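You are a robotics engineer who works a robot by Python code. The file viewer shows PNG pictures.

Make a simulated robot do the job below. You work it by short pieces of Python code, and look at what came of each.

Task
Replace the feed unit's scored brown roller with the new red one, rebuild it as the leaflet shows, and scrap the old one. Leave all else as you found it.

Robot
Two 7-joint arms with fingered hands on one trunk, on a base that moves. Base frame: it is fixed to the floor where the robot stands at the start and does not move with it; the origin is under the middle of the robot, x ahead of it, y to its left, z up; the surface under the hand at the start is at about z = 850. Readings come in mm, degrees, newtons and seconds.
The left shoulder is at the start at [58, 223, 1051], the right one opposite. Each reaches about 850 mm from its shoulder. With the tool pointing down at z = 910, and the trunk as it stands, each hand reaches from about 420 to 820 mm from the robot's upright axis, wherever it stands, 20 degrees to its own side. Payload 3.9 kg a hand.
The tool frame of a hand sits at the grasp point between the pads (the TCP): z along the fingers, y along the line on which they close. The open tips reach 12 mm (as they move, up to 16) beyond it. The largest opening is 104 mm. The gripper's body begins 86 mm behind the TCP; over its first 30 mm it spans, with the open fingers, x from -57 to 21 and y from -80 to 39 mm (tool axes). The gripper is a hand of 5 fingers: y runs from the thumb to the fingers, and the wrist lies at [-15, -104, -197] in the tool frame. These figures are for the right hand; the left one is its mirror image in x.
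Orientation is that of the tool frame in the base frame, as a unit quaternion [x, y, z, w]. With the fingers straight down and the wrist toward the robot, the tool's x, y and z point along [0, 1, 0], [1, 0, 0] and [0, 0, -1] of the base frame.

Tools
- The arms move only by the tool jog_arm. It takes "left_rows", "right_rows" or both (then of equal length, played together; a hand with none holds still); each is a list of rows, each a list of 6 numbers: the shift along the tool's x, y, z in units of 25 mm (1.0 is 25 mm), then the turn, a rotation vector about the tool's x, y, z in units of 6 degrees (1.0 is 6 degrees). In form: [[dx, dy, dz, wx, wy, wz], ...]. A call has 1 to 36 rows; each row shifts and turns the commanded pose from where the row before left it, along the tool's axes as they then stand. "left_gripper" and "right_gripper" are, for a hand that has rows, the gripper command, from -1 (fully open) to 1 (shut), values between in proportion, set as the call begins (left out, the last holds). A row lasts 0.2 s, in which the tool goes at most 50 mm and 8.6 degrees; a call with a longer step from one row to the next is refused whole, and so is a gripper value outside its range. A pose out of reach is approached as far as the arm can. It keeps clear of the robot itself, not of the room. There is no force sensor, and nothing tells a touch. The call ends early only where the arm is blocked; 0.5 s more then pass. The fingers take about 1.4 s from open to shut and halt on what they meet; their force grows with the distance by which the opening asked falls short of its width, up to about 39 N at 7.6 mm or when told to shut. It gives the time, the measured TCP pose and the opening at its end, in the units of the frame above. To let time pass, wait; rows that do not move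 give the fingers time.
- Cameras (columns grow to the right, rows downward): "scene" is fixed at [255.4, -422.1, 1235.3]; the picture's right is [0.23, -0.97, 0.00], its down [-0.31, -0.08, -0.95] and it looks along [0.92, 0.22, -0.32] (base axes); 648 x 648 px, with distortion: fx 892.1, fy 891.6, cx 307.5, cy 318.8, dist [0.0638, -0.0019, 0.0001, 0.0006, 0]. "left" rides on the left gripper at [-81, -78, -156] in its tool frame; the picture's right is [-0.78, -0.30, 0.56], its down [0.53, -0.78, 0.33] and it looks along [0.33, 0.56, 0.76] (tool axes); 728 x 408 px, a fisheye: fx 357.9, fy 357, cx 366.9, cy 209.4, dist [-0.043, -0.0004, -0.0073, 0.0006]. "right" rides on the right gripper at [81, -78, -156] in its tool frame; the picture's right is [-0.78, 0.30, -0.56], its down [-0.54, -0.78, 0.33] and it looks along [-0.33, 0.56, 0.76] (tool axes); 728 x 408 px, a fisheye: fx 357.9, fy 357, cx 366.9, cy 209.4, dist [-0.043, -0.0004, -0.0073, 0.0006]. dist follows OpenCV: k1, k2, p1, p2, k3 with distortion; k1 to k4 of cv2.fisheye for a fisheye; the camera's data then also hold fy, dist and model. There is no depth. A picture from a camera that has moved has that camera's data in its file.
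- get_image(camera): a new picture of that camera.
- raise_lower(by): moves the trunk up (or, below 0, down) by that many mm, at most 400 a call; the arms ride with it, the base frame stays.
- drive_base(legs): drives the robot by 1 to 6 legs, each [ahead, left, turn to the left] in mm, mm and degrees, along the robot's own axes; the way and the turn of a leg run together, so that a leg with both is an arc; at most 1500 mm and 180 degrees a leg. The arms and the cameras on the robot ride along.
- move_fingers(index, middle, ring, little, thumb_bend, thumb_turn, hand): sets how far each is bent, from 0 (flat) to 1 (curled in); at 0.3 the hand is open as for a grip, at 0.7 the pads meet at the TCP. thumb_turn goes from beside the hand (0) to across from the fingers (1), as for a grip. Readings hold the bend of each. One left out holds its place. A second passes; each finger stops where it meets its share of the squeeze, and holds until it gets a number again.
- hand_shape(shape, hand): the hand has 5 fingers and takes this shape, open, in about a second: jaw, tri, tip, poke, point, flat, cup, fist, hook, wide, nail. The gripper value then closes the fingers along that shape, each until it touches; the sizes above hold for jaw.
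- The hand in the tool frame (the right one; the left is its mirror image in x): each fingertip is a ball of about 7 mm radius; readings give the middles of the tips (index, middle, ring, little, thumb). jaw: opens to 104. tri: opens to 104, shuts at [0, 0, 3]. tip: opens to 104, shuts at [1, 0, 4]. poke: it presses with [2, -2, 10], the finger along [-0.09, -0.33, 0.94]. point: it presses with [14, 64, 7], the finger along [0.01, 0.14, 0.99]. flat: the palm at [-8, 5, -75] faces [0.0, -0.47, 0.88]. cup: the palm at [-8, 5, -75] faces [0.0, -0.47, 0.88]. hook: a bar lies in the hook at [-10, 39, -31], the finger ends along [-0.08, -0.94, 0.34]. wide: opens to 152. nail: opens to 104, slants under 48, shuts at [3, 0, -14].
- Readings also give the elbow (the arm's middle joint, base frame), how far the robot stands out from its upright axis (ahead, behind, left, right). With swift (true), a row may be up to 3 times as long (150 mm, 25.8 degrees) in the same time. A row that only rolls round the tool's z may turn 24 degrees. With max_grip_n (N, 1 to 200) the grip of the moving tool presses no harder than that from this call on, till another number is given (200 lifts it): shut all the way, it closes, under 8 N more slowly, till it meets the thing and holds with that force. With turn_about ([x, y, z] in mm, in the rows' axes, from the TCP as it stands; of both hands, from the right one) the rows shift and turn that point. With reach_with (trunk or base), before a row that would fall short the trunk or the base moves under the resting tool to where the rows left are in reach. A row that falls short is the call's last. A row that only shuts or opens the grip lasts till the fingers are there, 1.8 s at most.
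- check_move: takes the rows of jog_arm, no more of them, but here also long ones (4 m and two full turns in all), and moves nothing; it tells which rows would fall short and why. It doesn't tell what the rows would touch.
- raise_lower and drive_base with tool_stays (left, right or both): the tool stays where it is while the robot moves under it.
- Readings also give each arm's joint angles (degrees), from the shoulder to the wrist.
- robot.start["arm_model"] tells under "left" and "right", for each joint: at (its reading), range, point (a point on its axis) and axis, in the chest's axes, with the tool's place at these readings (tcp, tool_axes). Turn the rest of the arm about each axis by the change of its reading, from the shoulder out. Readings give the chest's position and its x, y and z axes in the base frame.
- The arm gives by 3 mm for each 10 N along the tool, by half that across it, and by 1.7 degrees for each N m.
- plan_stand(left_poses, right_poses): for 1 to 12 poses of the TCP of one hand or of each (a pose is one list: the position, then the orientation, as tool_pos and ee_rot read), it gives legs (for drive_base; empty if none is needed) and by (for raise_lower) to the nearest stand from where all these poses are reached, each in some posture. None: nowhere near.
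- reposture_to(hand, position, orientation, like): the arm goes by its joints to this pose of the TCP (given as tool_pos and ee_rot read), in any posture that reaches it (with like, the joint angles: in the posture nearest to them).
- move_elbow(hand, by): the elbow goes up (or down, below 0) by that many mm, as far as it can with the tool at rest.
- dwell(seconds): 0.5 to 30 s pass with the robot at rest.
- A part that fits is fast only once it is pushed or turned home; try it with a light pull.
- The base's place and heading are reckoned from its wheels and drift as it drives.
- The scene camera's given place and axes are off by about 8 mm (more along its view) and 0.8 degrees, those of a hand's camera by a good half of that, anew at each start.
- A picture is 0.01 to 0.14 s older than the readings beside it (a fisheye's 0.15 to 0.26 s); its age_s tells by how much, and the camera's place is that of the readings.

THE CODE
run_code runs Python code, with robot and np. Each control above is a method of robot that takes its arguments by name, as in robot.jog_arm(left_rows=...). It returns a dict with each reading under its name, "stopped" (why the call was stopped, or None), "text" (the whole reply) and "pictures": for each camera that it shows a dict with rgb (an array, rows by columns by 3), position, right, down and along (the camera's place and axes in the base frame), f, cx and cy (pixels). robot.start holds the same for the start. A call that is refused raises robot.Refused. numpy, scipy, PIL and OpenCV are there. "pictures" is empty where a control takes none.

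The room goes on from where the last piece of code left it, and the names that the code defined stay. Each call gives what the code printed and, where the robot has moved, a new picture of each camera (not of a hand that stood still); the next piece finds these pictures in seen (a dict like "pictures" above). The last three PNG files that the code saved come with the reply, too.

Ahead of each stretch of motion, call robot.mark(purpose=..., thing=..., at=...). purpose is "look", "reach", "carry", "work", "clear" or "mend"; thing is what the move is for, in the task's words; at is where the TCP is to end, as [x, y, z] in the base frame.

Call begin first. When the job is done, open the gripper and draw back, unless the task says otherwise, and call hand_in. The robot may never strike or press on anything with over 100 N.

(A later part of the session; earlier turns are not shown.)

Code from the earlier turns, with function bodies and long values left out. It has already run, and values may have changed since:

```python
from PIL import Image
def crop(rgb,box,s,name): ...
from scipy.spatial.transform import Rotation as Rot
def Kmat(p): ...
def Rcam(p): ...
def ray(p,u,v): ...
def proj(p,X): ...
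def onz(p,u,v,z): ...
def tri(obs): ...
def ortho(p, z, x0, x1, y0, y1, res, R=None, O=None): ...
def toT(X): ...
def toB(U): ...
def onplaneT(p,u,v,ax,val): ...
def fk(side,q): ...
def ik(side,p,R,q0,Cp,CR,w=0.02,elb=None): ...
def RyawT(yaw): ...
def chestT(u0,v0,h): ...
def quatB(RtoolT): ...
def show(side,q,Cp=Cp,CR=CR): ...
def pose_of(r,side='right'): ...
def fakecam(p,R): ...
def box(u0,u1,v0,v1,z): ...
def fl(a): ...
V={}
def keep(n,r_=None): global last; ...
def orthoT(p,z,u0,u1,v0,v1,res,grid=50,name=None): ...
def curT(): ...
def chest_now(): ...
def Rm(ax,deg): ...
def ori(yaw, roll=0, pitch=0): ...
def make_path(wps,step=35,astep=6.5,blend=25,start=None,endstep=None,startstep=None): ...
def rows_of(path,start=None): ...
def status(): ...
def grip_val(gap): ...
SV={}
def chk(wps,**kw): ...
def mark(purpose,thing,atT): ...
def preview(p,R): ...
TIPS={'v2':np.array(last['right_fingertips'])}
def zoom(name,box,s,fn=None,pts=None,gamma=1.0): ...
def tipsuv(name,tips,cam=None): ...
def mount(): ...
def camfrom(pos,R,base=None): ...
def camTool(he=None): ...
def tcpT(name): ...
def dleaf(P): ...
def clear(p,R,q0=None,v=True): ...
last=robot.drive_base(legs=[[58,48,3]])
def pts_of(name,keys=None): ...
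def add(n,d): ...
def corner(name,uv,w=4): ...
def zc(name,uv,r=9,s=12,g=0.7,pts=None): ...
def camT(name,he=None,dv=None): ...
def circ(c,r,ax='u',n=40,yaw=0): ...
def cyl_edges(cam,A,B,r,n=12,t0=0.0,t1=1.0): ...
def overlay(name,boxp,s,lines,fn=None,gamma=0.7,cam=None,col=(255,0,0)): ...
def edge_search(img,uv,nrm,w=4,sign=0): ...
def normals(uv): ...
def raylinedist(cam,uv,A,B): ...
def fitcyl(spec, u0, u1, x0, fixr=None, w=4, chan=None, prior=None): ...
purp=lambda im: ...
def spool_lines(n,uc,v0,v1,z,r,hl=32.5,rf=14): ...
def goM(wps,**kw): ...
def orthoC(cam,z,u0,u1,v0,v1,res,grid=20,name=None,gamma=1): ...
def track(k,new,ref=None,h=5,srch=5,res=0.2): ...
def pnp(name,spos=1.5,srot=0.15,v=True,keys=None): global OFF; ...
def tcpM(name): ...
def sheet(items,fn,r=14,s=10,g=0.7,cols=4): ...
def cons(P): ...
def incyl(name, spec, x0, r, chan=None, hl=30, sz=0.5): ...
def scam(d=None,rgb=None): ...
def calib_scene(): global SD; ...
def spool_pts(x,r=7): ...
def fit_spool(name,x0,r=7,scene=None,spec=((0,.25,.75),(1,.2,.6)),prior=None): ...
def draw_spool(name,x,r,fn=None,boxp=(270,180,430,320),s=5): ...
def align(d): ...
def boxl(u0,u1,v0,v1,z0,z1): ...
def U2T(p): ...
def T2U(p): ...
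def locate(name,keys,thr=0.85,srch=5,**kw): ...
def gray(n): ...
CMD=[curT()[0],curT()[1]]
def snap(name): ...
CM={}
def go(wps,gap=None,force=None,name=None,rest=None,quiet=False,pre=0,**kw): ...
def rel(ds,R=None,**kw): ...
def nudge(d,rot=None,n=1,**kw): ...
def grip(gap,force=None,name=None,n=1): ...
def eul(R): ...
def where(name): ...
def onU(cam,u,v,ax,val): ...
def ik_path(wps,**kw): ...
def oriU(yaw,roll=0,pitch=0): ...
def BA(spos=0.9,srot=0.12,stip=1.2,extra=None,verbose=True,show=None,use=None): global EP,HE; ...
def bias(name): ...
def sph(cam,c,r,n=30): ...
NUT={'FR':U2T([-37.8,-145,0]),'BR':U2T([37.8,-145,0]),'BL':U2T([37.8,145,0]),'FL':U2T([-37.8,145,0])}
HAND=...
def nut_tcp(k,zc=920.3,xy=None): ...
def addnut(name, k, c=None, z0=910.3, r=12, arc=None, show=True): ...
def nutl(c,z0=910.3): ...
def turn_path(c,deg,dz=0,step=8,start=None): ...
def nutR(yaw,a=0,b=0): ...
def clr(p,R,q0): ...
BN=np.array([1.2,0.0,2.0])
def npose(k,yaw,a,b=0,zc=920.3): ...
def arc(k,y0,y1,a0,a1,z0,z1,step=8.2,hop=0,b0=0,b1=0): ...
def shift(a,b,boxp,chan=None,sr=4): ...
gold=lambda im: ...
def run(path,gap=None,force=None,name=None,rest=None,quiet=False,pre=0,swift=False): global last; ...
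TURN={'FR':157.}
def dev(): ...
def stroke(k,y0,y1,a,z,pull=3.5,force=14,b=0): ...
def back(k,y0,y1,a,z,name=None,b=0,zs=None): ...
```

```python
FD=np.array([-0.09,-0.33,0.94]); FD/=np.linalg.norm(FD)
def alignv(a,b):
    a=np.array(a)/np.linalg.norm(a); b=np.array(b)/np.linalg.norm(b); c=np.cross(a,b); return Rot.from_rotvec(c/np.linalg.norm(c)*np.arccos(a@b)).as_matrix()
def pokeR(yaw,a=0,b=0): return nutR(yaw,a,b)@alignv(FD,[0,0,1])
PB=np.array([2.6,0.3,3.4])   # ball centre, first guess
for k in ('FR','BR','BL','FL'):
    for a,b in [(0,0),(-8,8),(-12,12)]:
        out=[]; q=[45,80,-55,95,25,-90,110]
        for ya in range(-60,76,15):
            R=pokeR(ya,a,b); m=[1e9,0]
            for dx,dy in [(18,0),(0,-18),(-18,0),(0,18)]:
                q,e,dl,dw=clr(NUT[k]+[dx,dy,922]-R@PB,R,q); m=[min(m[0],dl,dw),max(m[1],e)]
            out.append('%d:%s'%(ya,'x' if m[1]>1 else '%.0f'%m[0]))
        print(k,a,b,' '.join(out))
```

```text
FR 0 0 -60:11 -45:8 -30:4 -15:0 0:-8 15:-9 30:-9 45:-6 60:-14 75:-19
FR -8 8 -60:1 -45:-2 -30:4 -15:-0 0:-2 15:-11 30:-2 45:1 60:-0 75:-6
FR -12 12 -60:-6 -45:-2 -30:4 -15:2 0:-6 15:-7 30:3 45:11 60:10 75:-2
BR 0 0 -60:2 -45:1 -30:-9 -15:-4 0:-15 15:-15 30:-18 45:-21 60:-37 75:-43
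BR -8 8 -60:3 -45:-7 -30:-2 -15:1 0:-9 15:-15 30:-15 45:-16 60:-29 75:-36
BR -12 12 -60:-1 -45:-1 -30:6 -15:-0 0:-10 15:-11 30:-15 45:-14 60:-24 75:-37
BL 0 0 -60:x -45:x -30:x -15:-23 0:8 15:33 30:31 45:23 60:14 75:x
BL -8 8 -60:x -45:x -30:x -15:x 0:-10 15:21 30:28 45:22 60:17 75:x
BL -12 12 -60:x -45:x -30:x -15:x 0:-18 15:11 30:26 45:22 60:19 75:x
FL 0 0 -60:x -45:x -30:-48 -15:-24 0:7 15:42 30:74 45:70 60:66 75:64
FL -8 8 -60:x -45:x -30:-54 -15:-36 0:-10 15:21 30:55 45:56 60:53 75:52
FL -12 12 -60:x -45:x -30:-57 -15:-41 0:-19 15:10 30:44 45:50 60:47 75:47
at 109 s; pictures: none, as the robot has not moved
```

```python
def geo_clear(p,R,H0):
    H=H0[:,:3]@R.T+p
    return min((dleaf(H)-H0[:,3]).min(),(1127-H[:,0]-H0[:,3]).min(),(958-H[:,1]-H0[:,3]).min())
HPOKE=HAND.copy(); HPOKE[0]=[9,29,-45,12]; HPOKE[1]=[-9,28,-50,12]
HPOINT=HAND.copy(); HPOINT[0]=[13,57,-45,11]; HPOINT[1]=[-9,28,-50,12]
FD2=np.array([0.01,0.14,0.99]); PB2=np.array([14,63,0.])
def best(k,fd,pb,H0,tmax=21):
    res=[]
    for ya in range(-75,76,15):
        for a in range(-20,21,5):
            for b in range(-20,21,5):
                if np.hypot(a,b)>tmax: continue
                R=nutR(ya,a,b)@alignv(fd,[0,0,1])
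                m=min(geo_clear(NUT[k]+[18*np.cos(t),18*np.sin(t),922]-R@pb,R,H0) for t in np.arange(8)*np.pi/4)
                res.append((m,ya,a,b))
    res.sort(reverse=True); out=[]; seen_=set()
    for m,ya,a,b in res:
        if ya in seen_: continue
        seen_.add(ya); R=nutR(ya,a,b)@alignv(fd,[0,0,1]); q,e,dl,dw=clr(NUT[k]+[10,10,922]-R@pb,R,[45,80,-55,95,35,-80,80])
        out.append('%d/%d/%d:%.0f%s j6=%.0f'%(ya,a,b,m,' x' if e>1 else '',q[5]))
        if len(out)>6: break
    return out
for k in ('FR','BR'):
    print(k,'poke',best(k,FD,PB,HPOKE)); print(k,'point',best(k,FD2,PB2,HPOINT))
```

```text
FR poke ['-60/-5/-20:40 j6=-113', '-75/5/-20:39 j6=-113', '-45/-5/-20:37 j6=-113', '-30/-5/-20:29 j6=-112', '-15/-5/-20:21 j6=-98', '45/-15/10:13 j6=-25', '60/-20/5:13 j6=-2']
FR point ['-60/-5/-20:45 j6=-113', '-75/-5/-20:45 j6=-113', '-45/-5/-20:44 j6=-113', '-30/-20/-5:44 j6=-113', '-15/-20/-5:43 j6=-111', '0/-20/-5:35 j6=-99', '15/-20/-5:25 j6=-84']
BR poke ['-75/0/-20:30 j6=-111', '-60/-20/-5:20 j6=-109', '-45/-20/-5:15 j6=-107', '-30/-20/0:13 j6=-98', '-15/-20/5:12 j6=-86', '0/-20/5:10 j6=-72', '15/-20/-5:1 j6=-54']
BR point ['-75/10/-15:53 j6=-113', '-60/-5/-20:48 j6=-113', '-45/-15/-10:31 j6=-113', '-30/-20/-5:17 j6=-110', '-15/-20/-5:4 j6=-103', '15/-20/5:2 j6=-86', '30/-20/5:1 j6=-74']
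at 109 s; pictures: none, as the robot has not moved
```

```python
def pointR(ya,a,b): return nutR(ya,a,b)@alignv(FD2,[0,0,1])
def evalp(k,ya,a,b):
    R=pointR(ya,a,b); m=min(geo_clear(NUT[k]+[18*np.cos(t),18*np.sin(t),922]-R@PB2,R,HPOINT) for t in np.arange(8)*np.pi/4)
    c,r_=chest_now(); q,e,pts=ik('right',NUT[k]+[0,0,922]-R@PB2,R,[43,80,-50,98,42,-90,84],c,r_)
    print(k,ya,a,b,'clear %.0f'%m,q.round(0),'%.1f'%e,pts[3].round(0))
for x in [('FR',0,-15,-5),('FR',-10,-13,-3),('FR',-15,-14,0),('FR',-20,-10,0),('FR',-25,-12,3),('BR',-45,-15,-5),('BR',-50,-12,-8),('BR',-45,-17,0),('BR',-55,-10,-5),('BR',-60,-10,0),('BL',20,0,0),('BL',30,0,0),('FL',20,0,0),('FL',30,0,0)]: evalp(*x)
```

```text
FR 0 -15 -5 clear 31 [ 42.  85. -51. 112.  47. -92.  80.] 0.0 [ 735.  291. 1172.]
FR -10 -13 -3 clear 34 [ 44.  81. -49. 108.  49. -99.  86.] 0.0 [ 742.  308. 1155.]
FR -15 -14 0 clear 35 [  46.   77.  -48.  104.   51. -104.   86.] 0.0 [ 747.  324. 1145.]
FR -20 -10 0 clear 36 [  45.   78.  -47.  104.   53. -103.   92.] 0.0 [ 746.  320. 1146.]
FR -25 -12 3 clear 36 [  48.   74.  -47.   98.   54. -108.   92.] 0.0 [ 751.  338. 1136.]
BR -45 -15 -5 clear 26 [  64.   57.  -57.   65.   41. -113.   92.] 0.0 [ 767.  439. 1120.]
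BR -50 -12 -8 clear 32 [  65.   56.  -60.   64.   40. -113.   99.] 0.0 [ 767.  445. 1120.]
BR -45 -17 0 clear 23 [  66.   56.  -57.   60.   44. -113.   88.] 0.0 [ 768.  445. 1125.]
BR -55 -10 -5 clear 33 [  65.   55.  -57.   61.   42. -113.  102.] 0.0 [ 767.  448. 1120.]
BR -60 -10 0 clear 24 [  67.   54.  -55.   55.   44. -113.  102.] 0.0 [ 768.  456. 1125.]
BL 20 0 0 clear 48 [ 68.  44. -54.  59.  45. -76.  44.] 0.0 [ 758.  512. 1110.]
BL 30 0 0 clear 56 [ 67.  46. -52.  58.  50. -73.  31.] 0.0 [ 760.  499. 1110.]
FL 20 0 0 clear 48 [ 62.  48. -54.  80.  44. -85.  58.] 0.0 [ 759.  481. 1098.]
FL 30 0 0 clear 71 [ 61.  51. -53.  80.  48. -79.  46.] 0.0 [ 761.  465. 1099.]
at 109 s; pictures: none, as the robot has not moved
```

```python
PP={'FR':(-10,-13,-3),'BR':(-50,-12,-8),'BL':(25,0,0),'FL':(25,0,0)}
RP=pointR(*PP['FR']); tp=NUT['FR']+[0,-26,952]-RP@PB2-BN
w=[(CMD[0]+[-2,4,22],None),(CMD[0]+[-25,8,34],nutR(55,-12,0)),(tp,RP)]
wv=ik_path(w,step=40,astep=8,blend=15)
assert wv[0]>10
mark('reach','front right nut',tp)
go(w,step=40,astep=8,blend=15,gap=34,pre=2,quiet=True)
last=robot.hand_shape(shape='point',hand='right'); status(); snap('o0')
n='o0'; print('nut',shift(SV['g0'],SV[n],(176,314,191,338),gold))
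locate(n,['gholeR','gholeL','nutBR','baseFR','rackBL','rackBR','nutFL','nutBL','baseFL'],thr=0.8,spos=1.5); p,R=where(n)
tip=TIPS[n][0]; C=R@(tip+[0,0,2.5])+p; print(tip,C)
a=overlay(n,(320,130,440,250),6,[sph(camT(n),C,7)],gamma=0.6); uv=proj(scam(),C)[0].astype(int); b=overlay(SV[n],(uv[0]-40,uv[1]-50,uv[0]+40,uv[1]+30),9,[sph(scam(),C,7)],cam=scam(),gamma=0.6)
Image.fromarray(np.hstack([a,b])).save('a.png')
```

```text
15 rows; leaflet 26 wall 109 ikerr 0.0 end q [ 39.  87. -43. 112.  53. -98.  84.] elbow [ 732.  284. 1181.]
t 115.4 TCP [890.87 524.43 961.4 ] yaw/roll/pitch [-12.25 -12.16   7.71] gap 0.1 stopped None
  q [33.8, 87.2, -36.8, 111.9, 53.7, -98.3, 83.6] elbow [ 731.21  287.33 1182.1 ] chest [ 244.5   548.06 1199.7 ]
  tips [[13.6, 64.0, -0.2], [-8.5, -7.1, -54.9], [-24.9, -11.0, -57.8], [-37.9, -11.4, -61.4], [18.7, 34.1, -27.0]] [0.27, 0.98, 0.97, 0.96, 0.99, 0.59]
nut (0.07, -0.69, 1.0)
{'gholeR': 0.94, 'nutBR': 0.96, 'baseFR': 0.97, 'rackBR': 0.81}
o0 dv [ 3.29  1.99  0.17 -0.13  0.08  0.05] TCP(model) [894.09 526.14 961.79] off [3.21 1.71 0.39] {'gholeR': (-0.3, -0.6), 'rackBR': (0.2, 0.6), 'nutBR': (-0.3, 0.4), 'baseFR': (0.6, -0.4)}
o0 true [894.09 526.14 961.79] [-12.22 -12.3    7.78] true-cmd [1.99 0.01 3.2 ] [0.01 0.2  0.32]
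[13.6 64.  -0.2] [958.62 525.4  950.76]
at 115 s; pictures: scene, right, a.png
```

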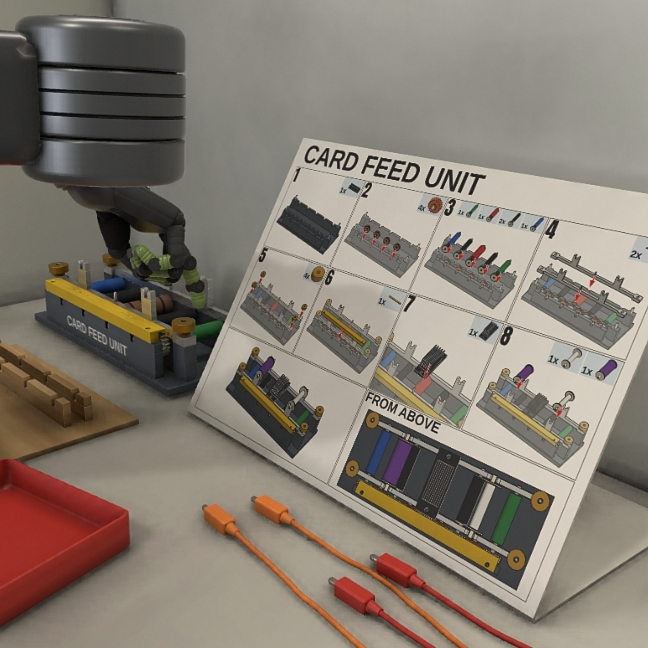

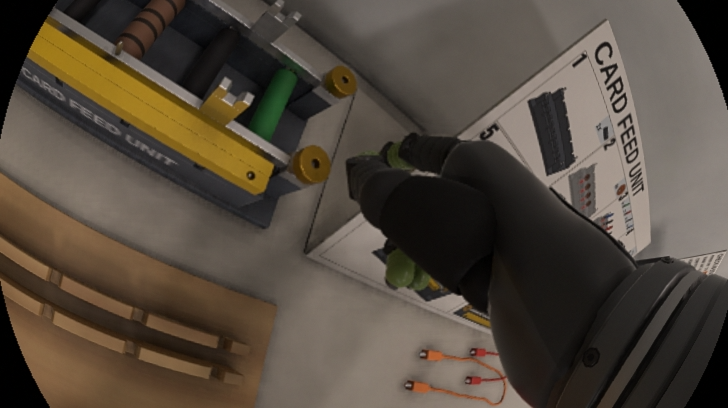

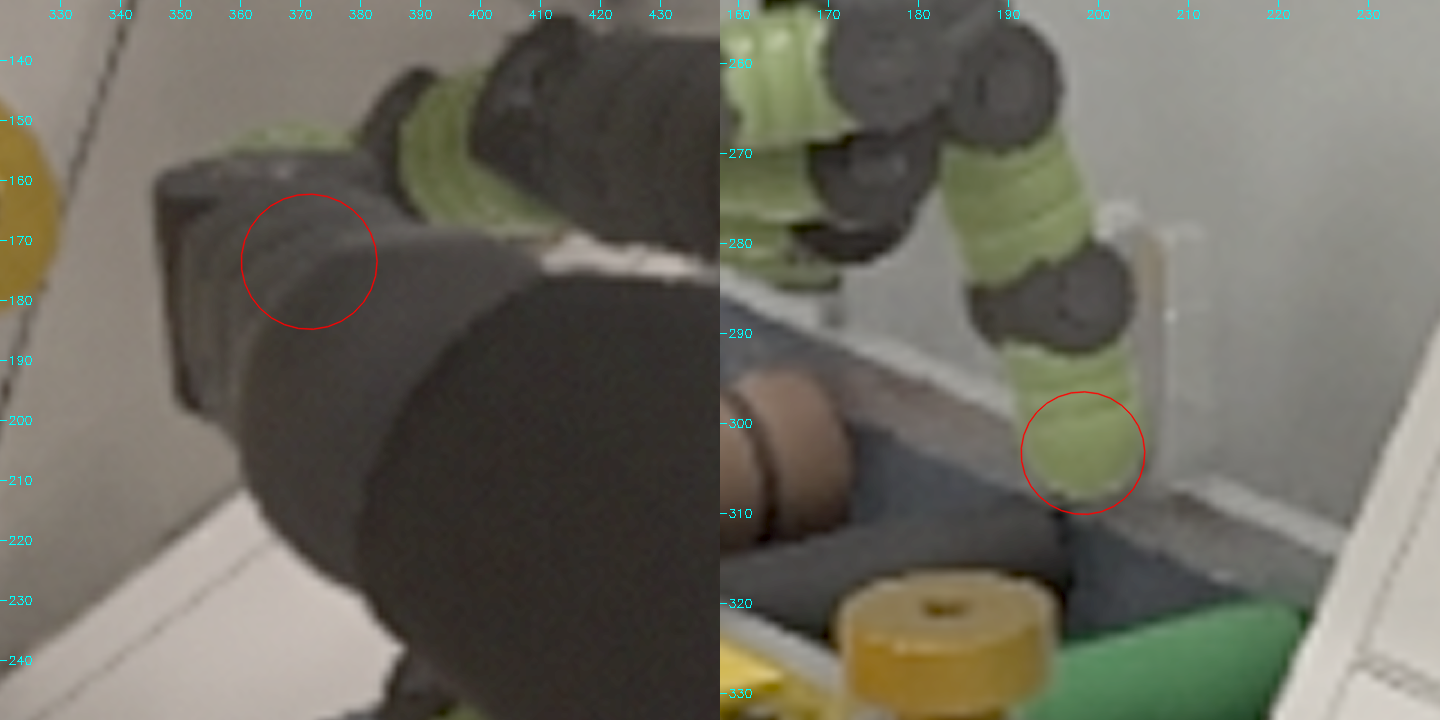

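```python
print(shift(SV['g0'],SV['o0'],(285,135,400,200),sr=20),shift(SV['g0'],SV['o0'],(500,520,570,625),sr=20))
X1,e=tri([(scam(),303.8,137.6),(camT('o0'),606.5,20)]); print('top left',X1,e)
X2,e=tri([(scam(),188.5,411.5),(camT('o0'),305,253)]); print('bottom left',X2,e)
print('bottom right was',onz(scam(),538,622,851),'now',onz(scam(),535,621,851))
Image.fromarray(np.hstack([zoom(SV[n],(160,380,230,440),8,gamma=0.8) for n in ('g0','o0')])).save('a.png')
Image.fromarray(np.hstack([zoom(SV[n],(500,580,570,640),8,gamma=0.8) for n in ('g0','o0')])).save('b.png')
```

```text
(12.89, -1.09, 0.8) (-2.31, -2.74, 0.98)
top left [1070.44  491.46 1113.55] [array([0. , 0.3]), array([ 0.3, -0.1])]
bottom left [922.21 493.11 851.77] [array([ 0.8, -0.5]), array([-0.8,  0.8])]
bottom right was [913.85  70.64 851.  ] now [913.17  72.51 851.  ]
at 115 s; pictures: a.png, b.png
```

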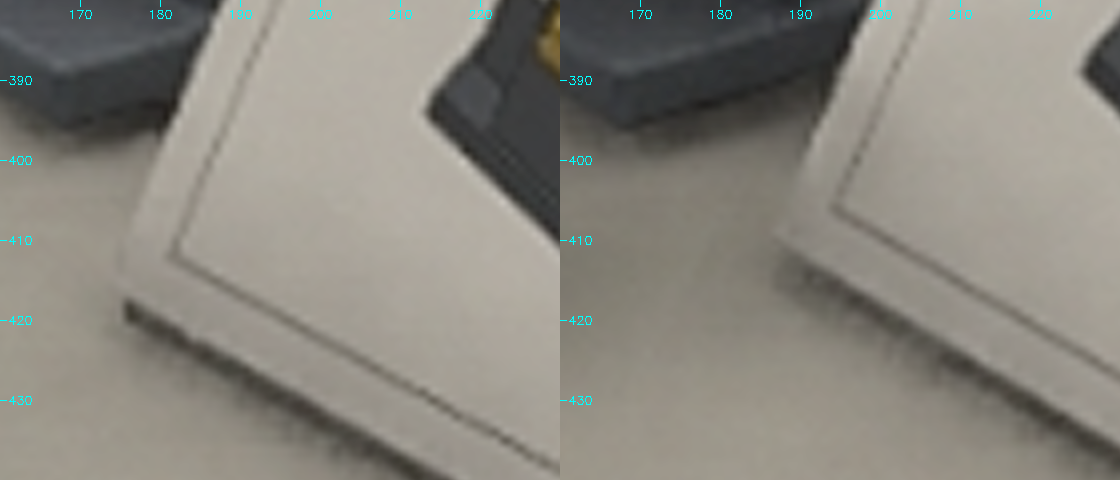

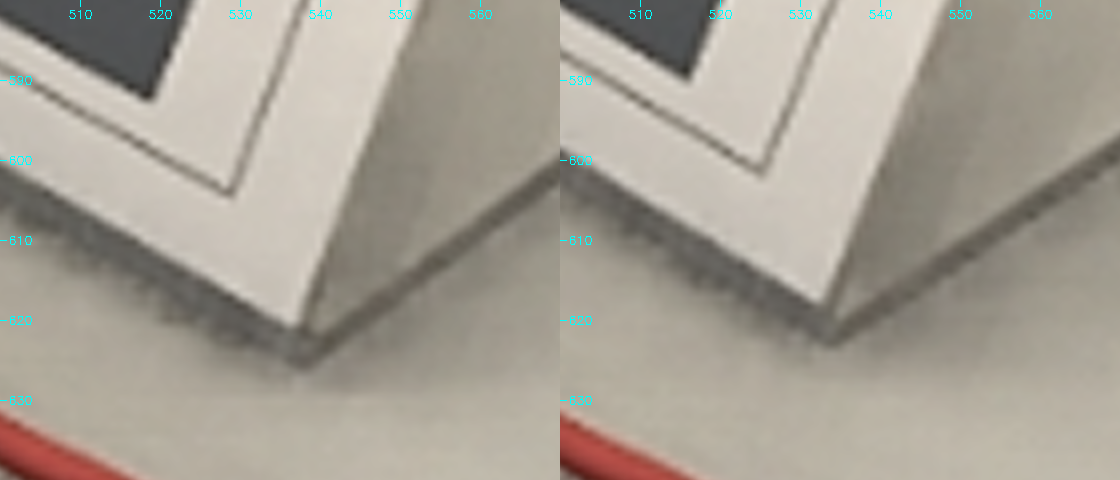

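```python
LEAF=np.array([[920,493,851],[1070,492.5,1115],[1055,72,1115],[905,72,851.]])
PB2=np.array([13.6,64,1.2])
def tipbias(name):
    p,R=tcpM(name); return (p+R@PB2)-(CM[name][0]+CM[name][1]@PB2)
TB=tipbias('o0'); print(TB)
def tip_pose(k,az,r,z,R=None):
    R=CMD[1] if R is None else R
    return NUT[k]+[r*np.cos(np.radians(az)),r*np.sin(np.radians(az)),z]-TB-R@PB2,R
def orbit(k,az0,deg,z0,dz=0,r=17.2,per=14,r_in=None,r_out=None,R=None):
    n=int(round(abs(deg)/360*per)); P=[]
    for i in range(1,n+1):
        rr=r
        if r_in and i<=2: rr=r+(r_in-r)*[0.45,0.1][i-1]
        if r_out and i>n-2: rr=r+(r_out-r)*[0.3,1][i-n+1]
        P.append(tip_pose(k,az0+deg*i/n,rr,z0+dz*i/n,R))
    return P
mark('work','front right nut',tip_pose('FR',-20,17,922)[0])
path=make_path([tip_pose('FR',-90,23,922.3)],start=CMD,step=14,endstep=8)+orbit('FR',-90,430,922.3,r_in=23)
print(min(geo_clear(p_,R_,HPOINT) for p_,R_ in path))
run(path,name='o1')
print('nut',shift(SV['g0'],SV['o1'],(176,311,191,336),gold,sr=6))
Image.fromarray(np.hstack([zoom(SV[n],(160,295,220,350),9,gamma=0.7) for n in ('o0','o1')])).save('a.png')
```

```text
[1.96 0.38 2.98]
42.54888271329905
t 120.3 TCP [905.35 544.4  931.5 ] yaw/roll/pitch [-12.5  -12.34   7.87] gap 0.1 stopped None
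  q [33.2, 80.0, -36.9, 106.4, 47.7, -98.7, 82.0] elbow [ 741.79  308.   1146.8 ] chest [ 244.86  546.85 1199.2 ]
  tips [[14.0, 64.6, -0.8], [-10.3, -6.1, -56.7], [-24.7, -10.4, -63.2], [-36.9, -10.5, -67.2], [17.8, 29.8, -27.3]] [0.27, 1.0, 1.0, 1.0, 0.98, 0.87]
  read-cmd [-1.42 -2.31  2.44] [-0.07  0.22  0.06]
nut (0.14, -0.68, 0.99)
at 120 s; pictures: scene, right, a.png
```

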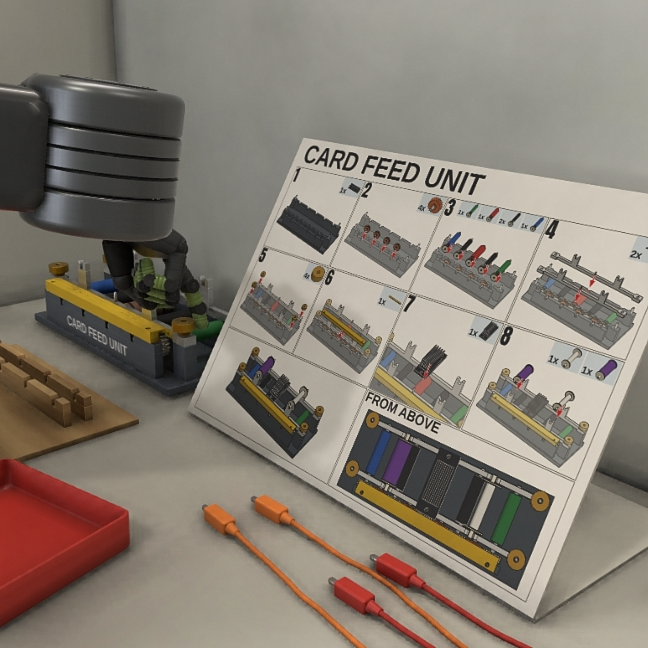

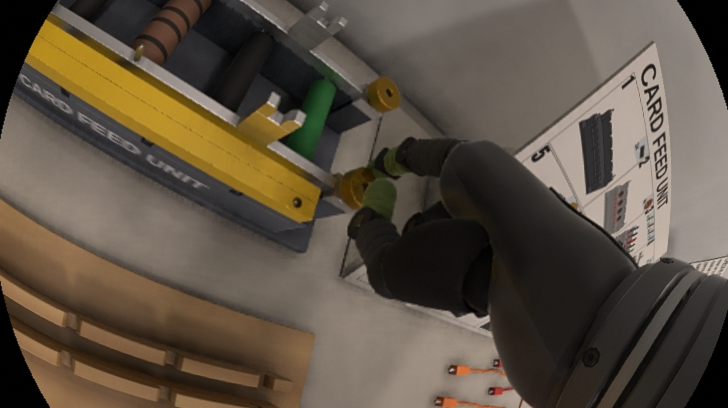

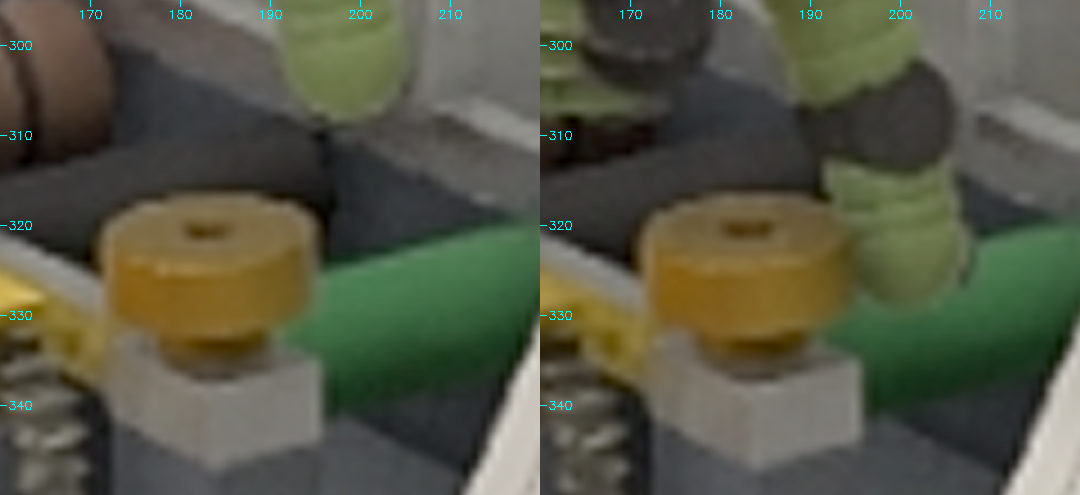

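```python
ims=[zoom(SV[n],(168,312,198,340),13,gamma=0.7) for n in ('g0','g1','n7','n10','n11_0','n12','o0','o1')]
Image.fromarray(np.vstack([np.hstack(ims[:4]),np.hstack(ims[4:])])).save('a.png')
def dif(a,b): 
    A=SV[a]['rgb'][319:334,173:192].astype(float);B=SV[b]['rgb'][319:334,173:192].astype(float); return np.abs(A*B.mean()/A.mean()-B).mean().round(2)
print(dif('g0','g1'),dif('g0','n7'),dif('n7','n10'),dif('n10','n11_0'),dif('n11_0','o0'),dif('o0','o1'))
def nuttop(n,k,z): 
    c=NUT[k]; return ortho(camT(n),z,c[0]-16,c[0]+16,c[1]-16,c[1]+16,0.08)
locate('o1',['gholeR','nutBR','baseFR','rackBR'],thr=0.8,spos=1.5); where('o1'); print(tipbias('o1'))
Image.fromarray((255*(np.hstack([nuttop(n,'FR',925.6) for n in ('n11_0','o0','o1')])/255.)**0.6).astype(np.uint8)).save('b.png')
```

```text
1.01 3.15 3.96 3.07 4.68 4.87
{'gholeR': 0.95, 'nutBR': 0.95, 'baseFR': 0.98, 'rackBR': 0.95}
o1 dv [ 2.93  0.63 -1.45 -0.02 -0.03 -0.01] TCP(model) [908.32 544.97 930.11] off [ 2.98  0.57 -1.39] {'gholeR': (-0.2, -0.4), 'rackBR': (0.3, -0.2), 'nutBR': (0.1, 0.3), 'baseFR': (-0.1, 0.3)}
o1 true [908.32 544.97 930.11] [-12.51 -12.36   7.84] true-cmd [ 1.56 -1.73  1.05] [-0.09  0.19  0.05]
[ 1.53 -1.7   0.83]
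at 120 s; pictures: a.png, b.png
```

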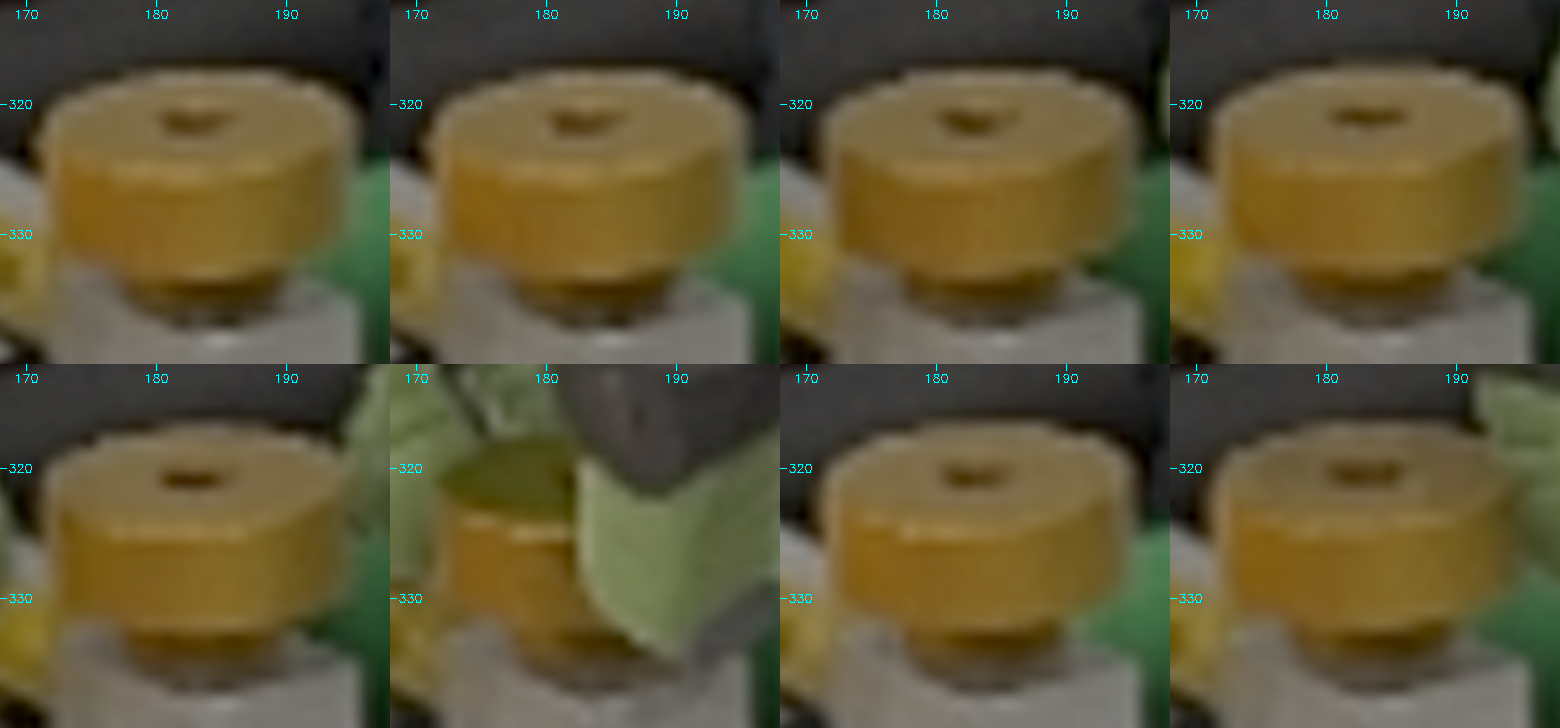

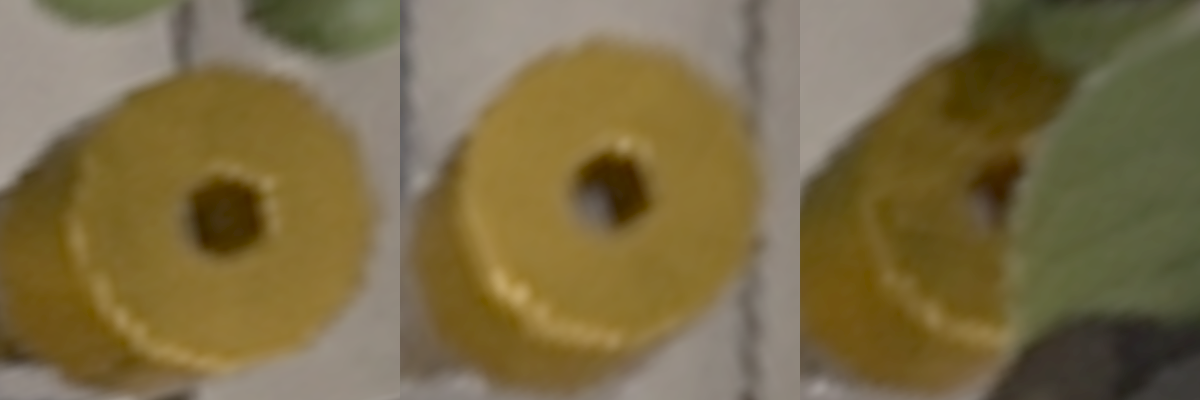

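```python
TB=np.array([1.8,-0.5,1.8])
run(orbit('FR',-20,360,921.3,r=14.5,r_in=17,per=16),name='o2')
print('nut',shift(SV['g0'],SV['o2'],(176,311,191,336),gold,sr=6))
Image.fromarray(np.hstack([zoom(SV[n],(160,295,220,350),9,gamma=0.7) for n in ('o1','o2')])).save('a.png')
locate('o2',['gholeR','nutBR','baseFR','rackBR'],thr=0.8,spos=1.5); where('o2'); print(tipbias('o2'))
Image.fromarray((255*(np.hstack([nuttop(n,'FR',925.6) for n in ('o1','o2')])/255.)**0.6).astype(np.uint8)).save('b.png')
```

```text
t 124.4 TCP [905.85 548.05 932.5 ] yaw/roll/pitch [-12.24 -12.13   7.54] gap 0.1 stopped None
  q [33.0, 79.5, -36.0, 106.7, 47.3, -99.4, 81.7] elbow [ 740.15  308.08 1147.4 ] chest [ 245.95  547.73 1199.6 ]
  tips [[14.1, 67.2, -2.4], [-10.3, -6.1, -56.7], [-24.7, -10.4, -63.2], [-36.9, -10.5, -67.2], [17.8, 29.8, -27.3]] [0.25, 1.0, 1.0, 1.0, 0.98, 0.87]
  read-cmd [ 1.47 -0.47  3.26] [ 0.17 -0.04  0.28]
nut (-0.1, -0.94, 0.99)
{'gholeR': 0.95, 'nutBR': 0.98, 'baseFR': 0.99, 'rackBR': 0.96}
o2 dv [ 1.58  0.94 -0.33 -0.11  0.17 -0.06] TCP(model) [906.89 548.68 932.28] off [ 1.03  0.64 -0.22] {'gholeR': (-0.2, -0.7), 'rackBR': (0.4, 0.1), 'nutBR': (-0.0, 0.3), 'baseFR': (-0.1, 0.3)}
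o2 true [906.89 548.68 932.28] [-12.31 -12.23   7.73] true-cmd [2.51 0.17 3.04] [0.06 0.13 0.22]
[2.49 0.43 2.89]
at 124 s; pictures: scene, right, a.png, b.png
```

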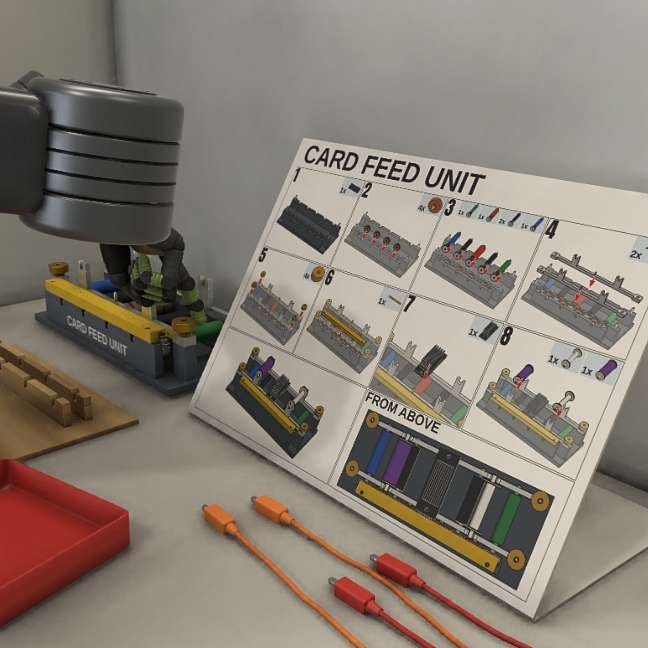

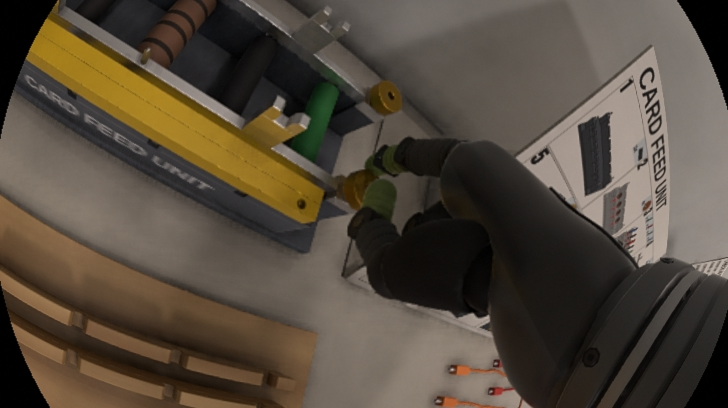

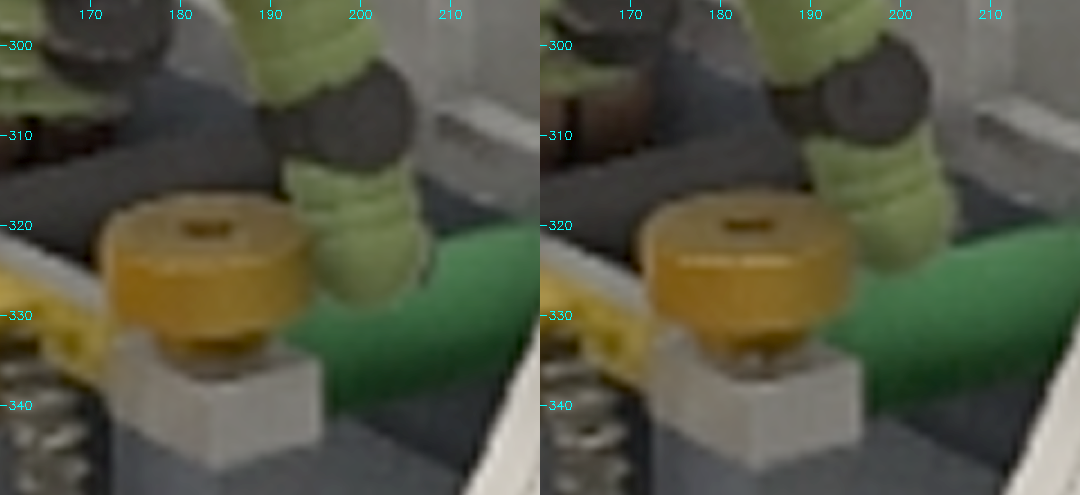

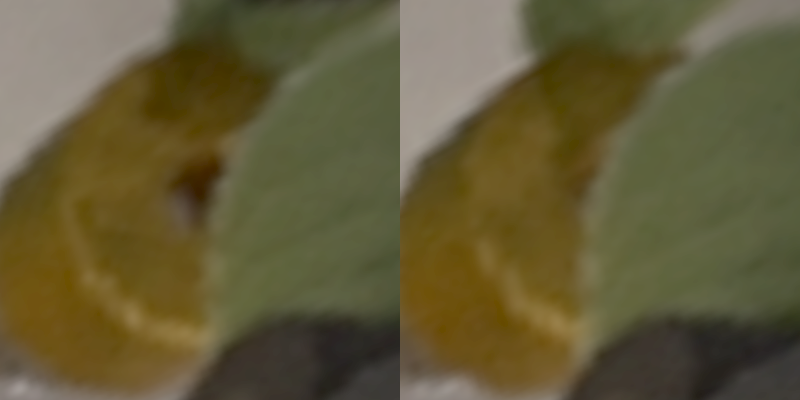

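```python
snap('r0'); status()
print(list(SV.keys()))
Image.fromarray(SV['r0']['rgb']).resize((1296,1296),Image.BICUBIC).save('a.png')
Image.fromarray(V['r0'][0]['rgb']).resize((1456,816),Image.BICUBIC).save('b.png')
zoom(SV['r0'],(140,280,230,370),12,'c.png')
```

```text
t 124.4 TCP [905.85 548.05 932.5 ] yaw/roll/pitch [-12.24 -12.13   7.54] gap 0.1 stopped None
  q [33.0, 79.5, -36.0, 106.7, 47.3, -99.4, 81.7] elbow [ 740.15  308.08 1147.4 ] chest [ 245.95  547.73 1199.6 ]
  tips [[14.1, 67.2, -2.4], [-10.3, -6.1, -56.7], [-24.7, -10.4, -63.2], [-36.9, -10.5, -67.2], [17.8, 29.8, -27.3]] [0.25, 1.0, 1.0, 1.0, 0.98, 0.87]
['w3', 'h0', 'h1', 'h2', 'h3', 'h4', 'h5', 'g0', 'g1', 'g2', 'g3', 'n0', 'n1', 'n2', 'n3', 'n4', 'n5', 'n6', 'n7', 'n8', 'n9', 'n10', 'n11_0', 'n12', 'o0', 'o1', 'o2', 'r0']
at 124 s; pictures: a.png, b.png, c.png
```

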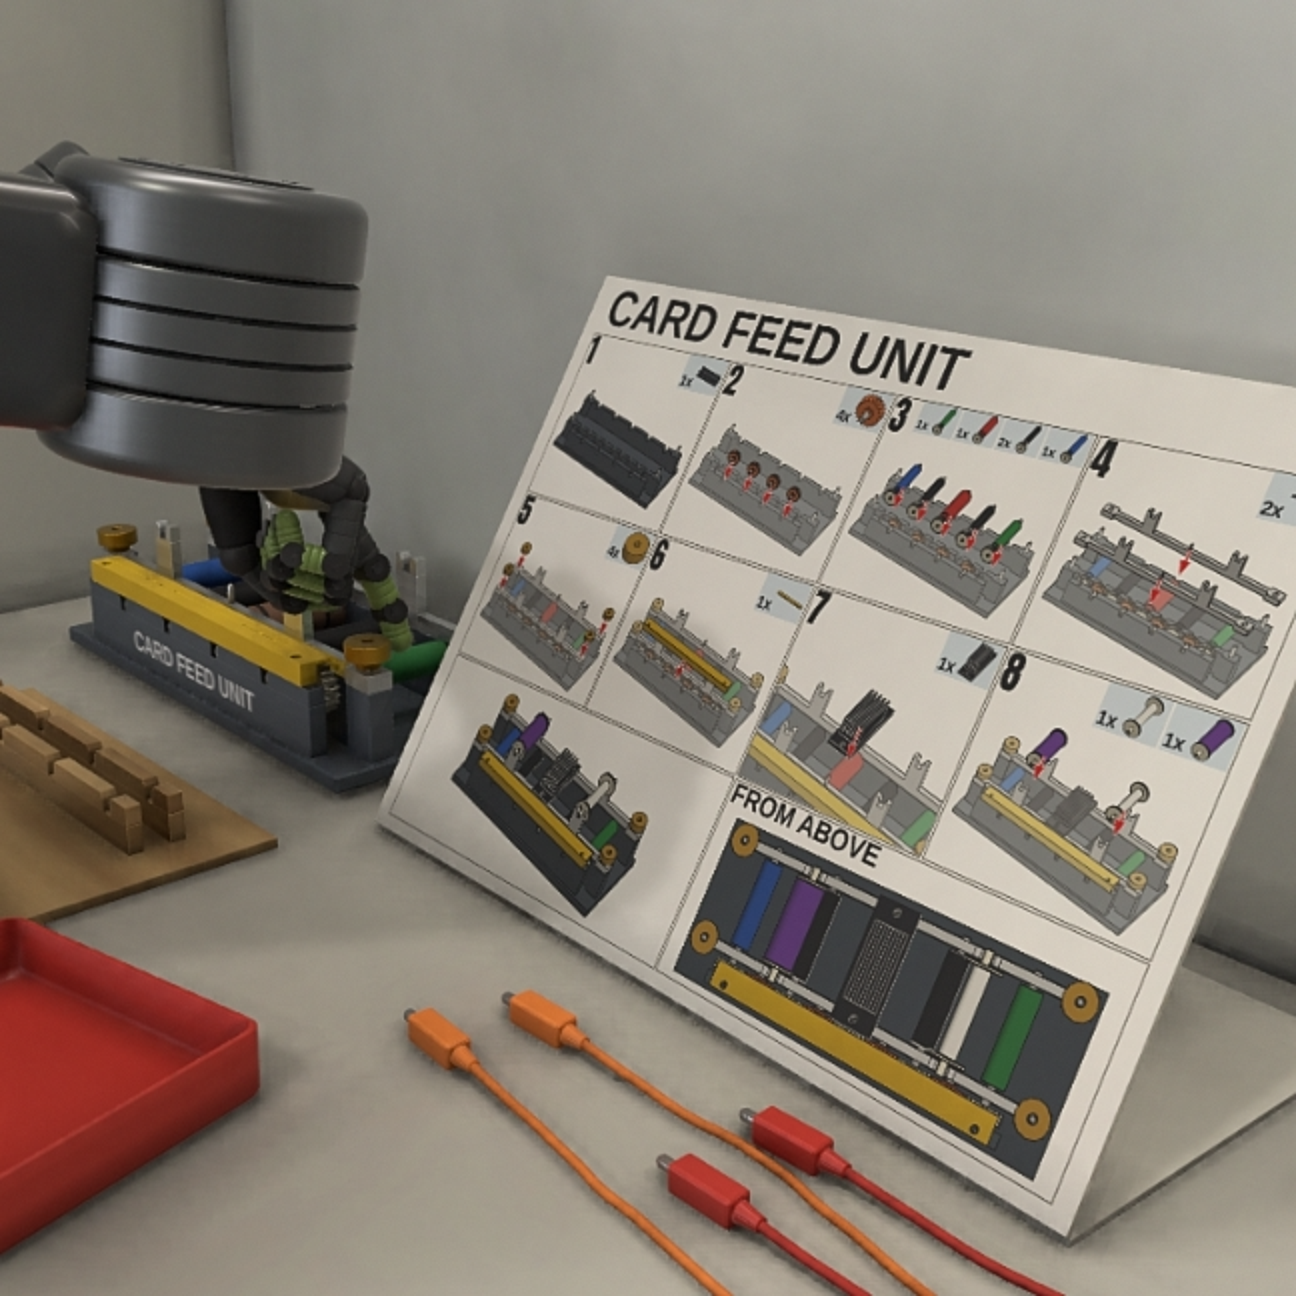

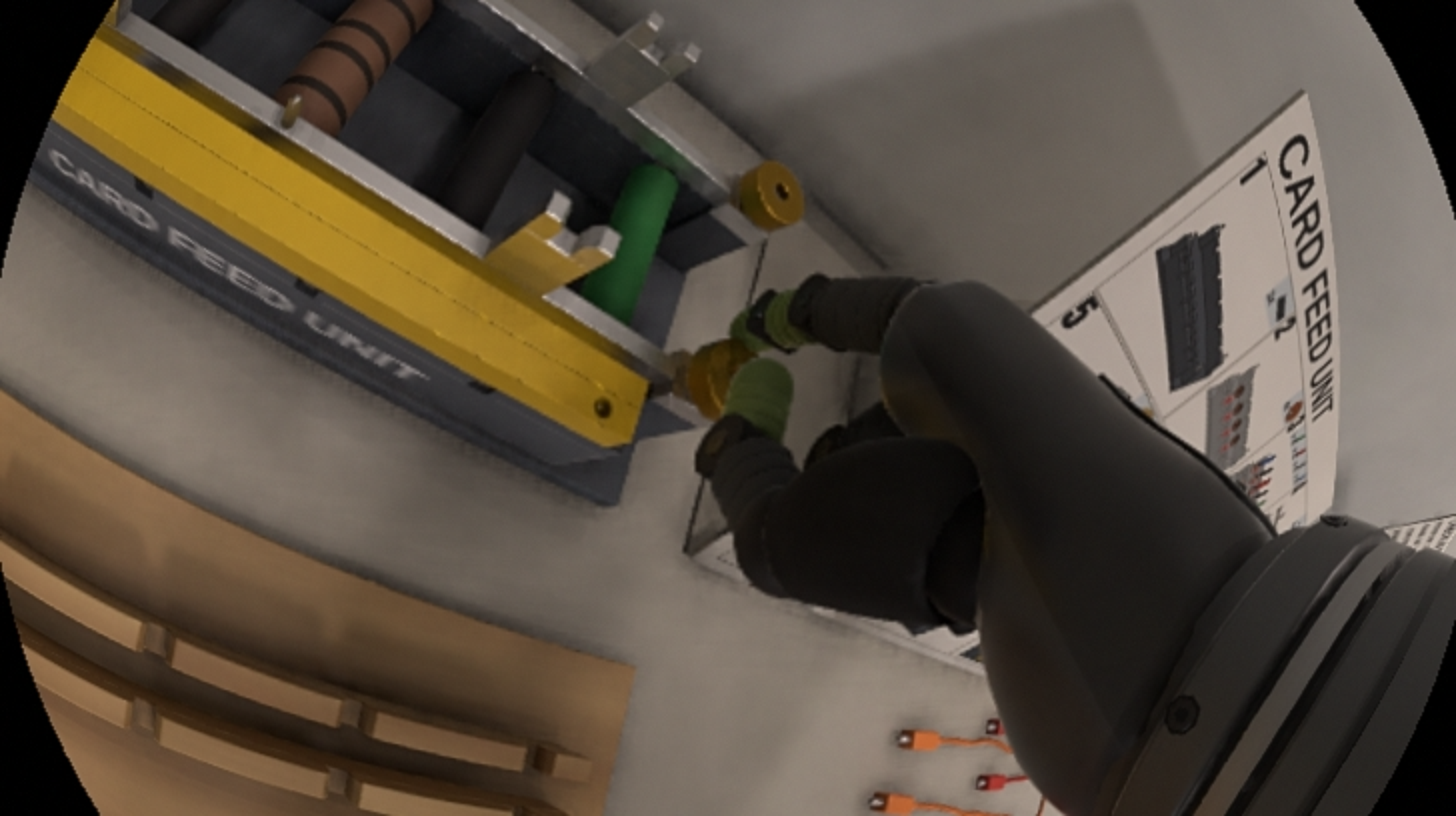

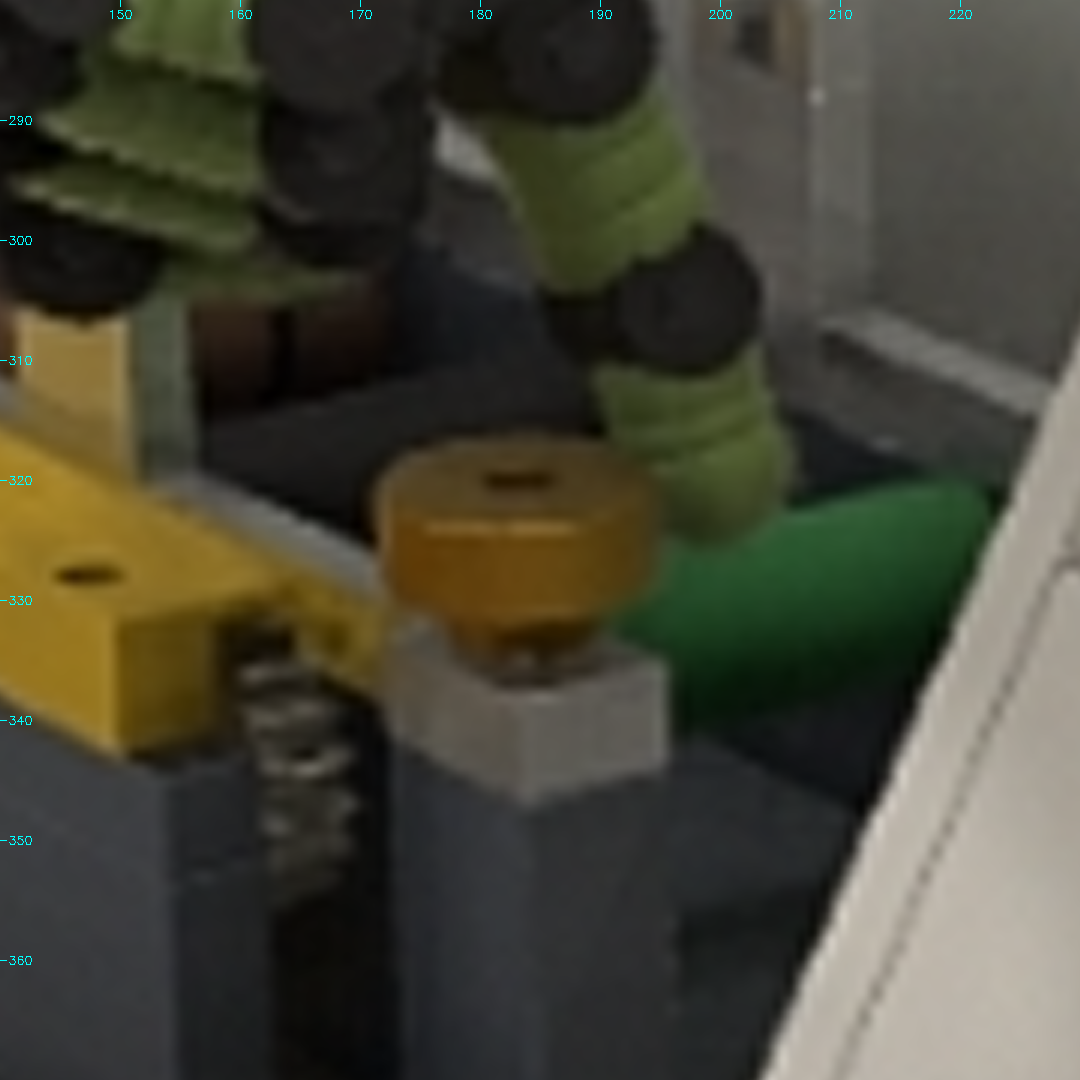

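```python
HOPEN=np.array([[6,59,3,9],[-11,59,4,9],[-28,60,0,9],[-43,57,-19,9],[0,-60,2,9],[-46,70,-40,12],[-46,60,-70,12],[14,67,0,9],[-28,72,-30,12]],float)
R1=nutR(5,-10); p1=np.array([950,583,962.])
print(geo_clear(p1,R1,HOPEN),geo_clear(p1,R1,HAND))
print((HOPEN[:,:3]@R1.T+p1).round(0))
path=make_path([(CMD[0]+[3,3,22],None),(p1,R1)],start=CMD,step=25)
print(len(path),[round(geo_clear(p,R,HPOINT)) for p,R in path])
print([(p+R@PB2).round(0) for p,R in path])
ik_path(path)
```

```text
46.699270680031965 55.963076245498584
[[1008.  593.  958.]
 [1010.  576.  960.]
 [1012.  560.  967.]
 [1010.  549.  988.]
 [ 890.  578.  960.]
 [1023.  550. 1009.]
 [1012.  555. 1039.]
 [1016.  602.  960.]
 [1024.  566.  996.]]
6 [57, 61, 58, 55, 55, 56]
[array([970., 549., 928.]), array([974., 552., 940.]), array([986., 568., 947.]), array([999., 584., 952.]), array([1008.,  595.,  956.]), array([1013.,  601.,  958.])]
6 rows; leaflet 51 wall 103 ikerr 0.0 end q [ 36.  79. -35. 103.  44. -87.  66.] elbow [ 742.  309. 1147.]
at 124 s; pictures: none, as the robot has not moved
```

```python
pN,RN_=npose('FR',-10,-10,zc=921.4)
mark('reach','front right thumb nut',pN)
run(path,quiet=True)
last=robot.hand_shape(shape='tri',hand='right'); print(last['stopped'],last['right_finger_gap'],last['right_fingertips'])
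path=make_path([(pN+[0,3,24],RN_),(pN,RN_)],start=CMD,step=22,blend=12)
print(len(path),[round(geo_clear(p,R,HAND)) for p,R in path])
print([p.round(0) for p,R in path])
```

```text
None 96.6 [[9.3, 59.3, 3.4], [-9.9, 55.6, 4.4], [-25.7, -8.1, -56.7], [-36.1, -9.8, -64.0], [1.3, -56.4, 3.2]]
6 [52, 45, 36, 28, 23, 19]
[array([951., 579., 960.]), array([952., 573., 957.]), array([954., 563., 952.]), array([956., 556., 944.]), array([956., 554., 932.]), array([956., 553., 925.])]
at 127 s; pictures: scene, right
```

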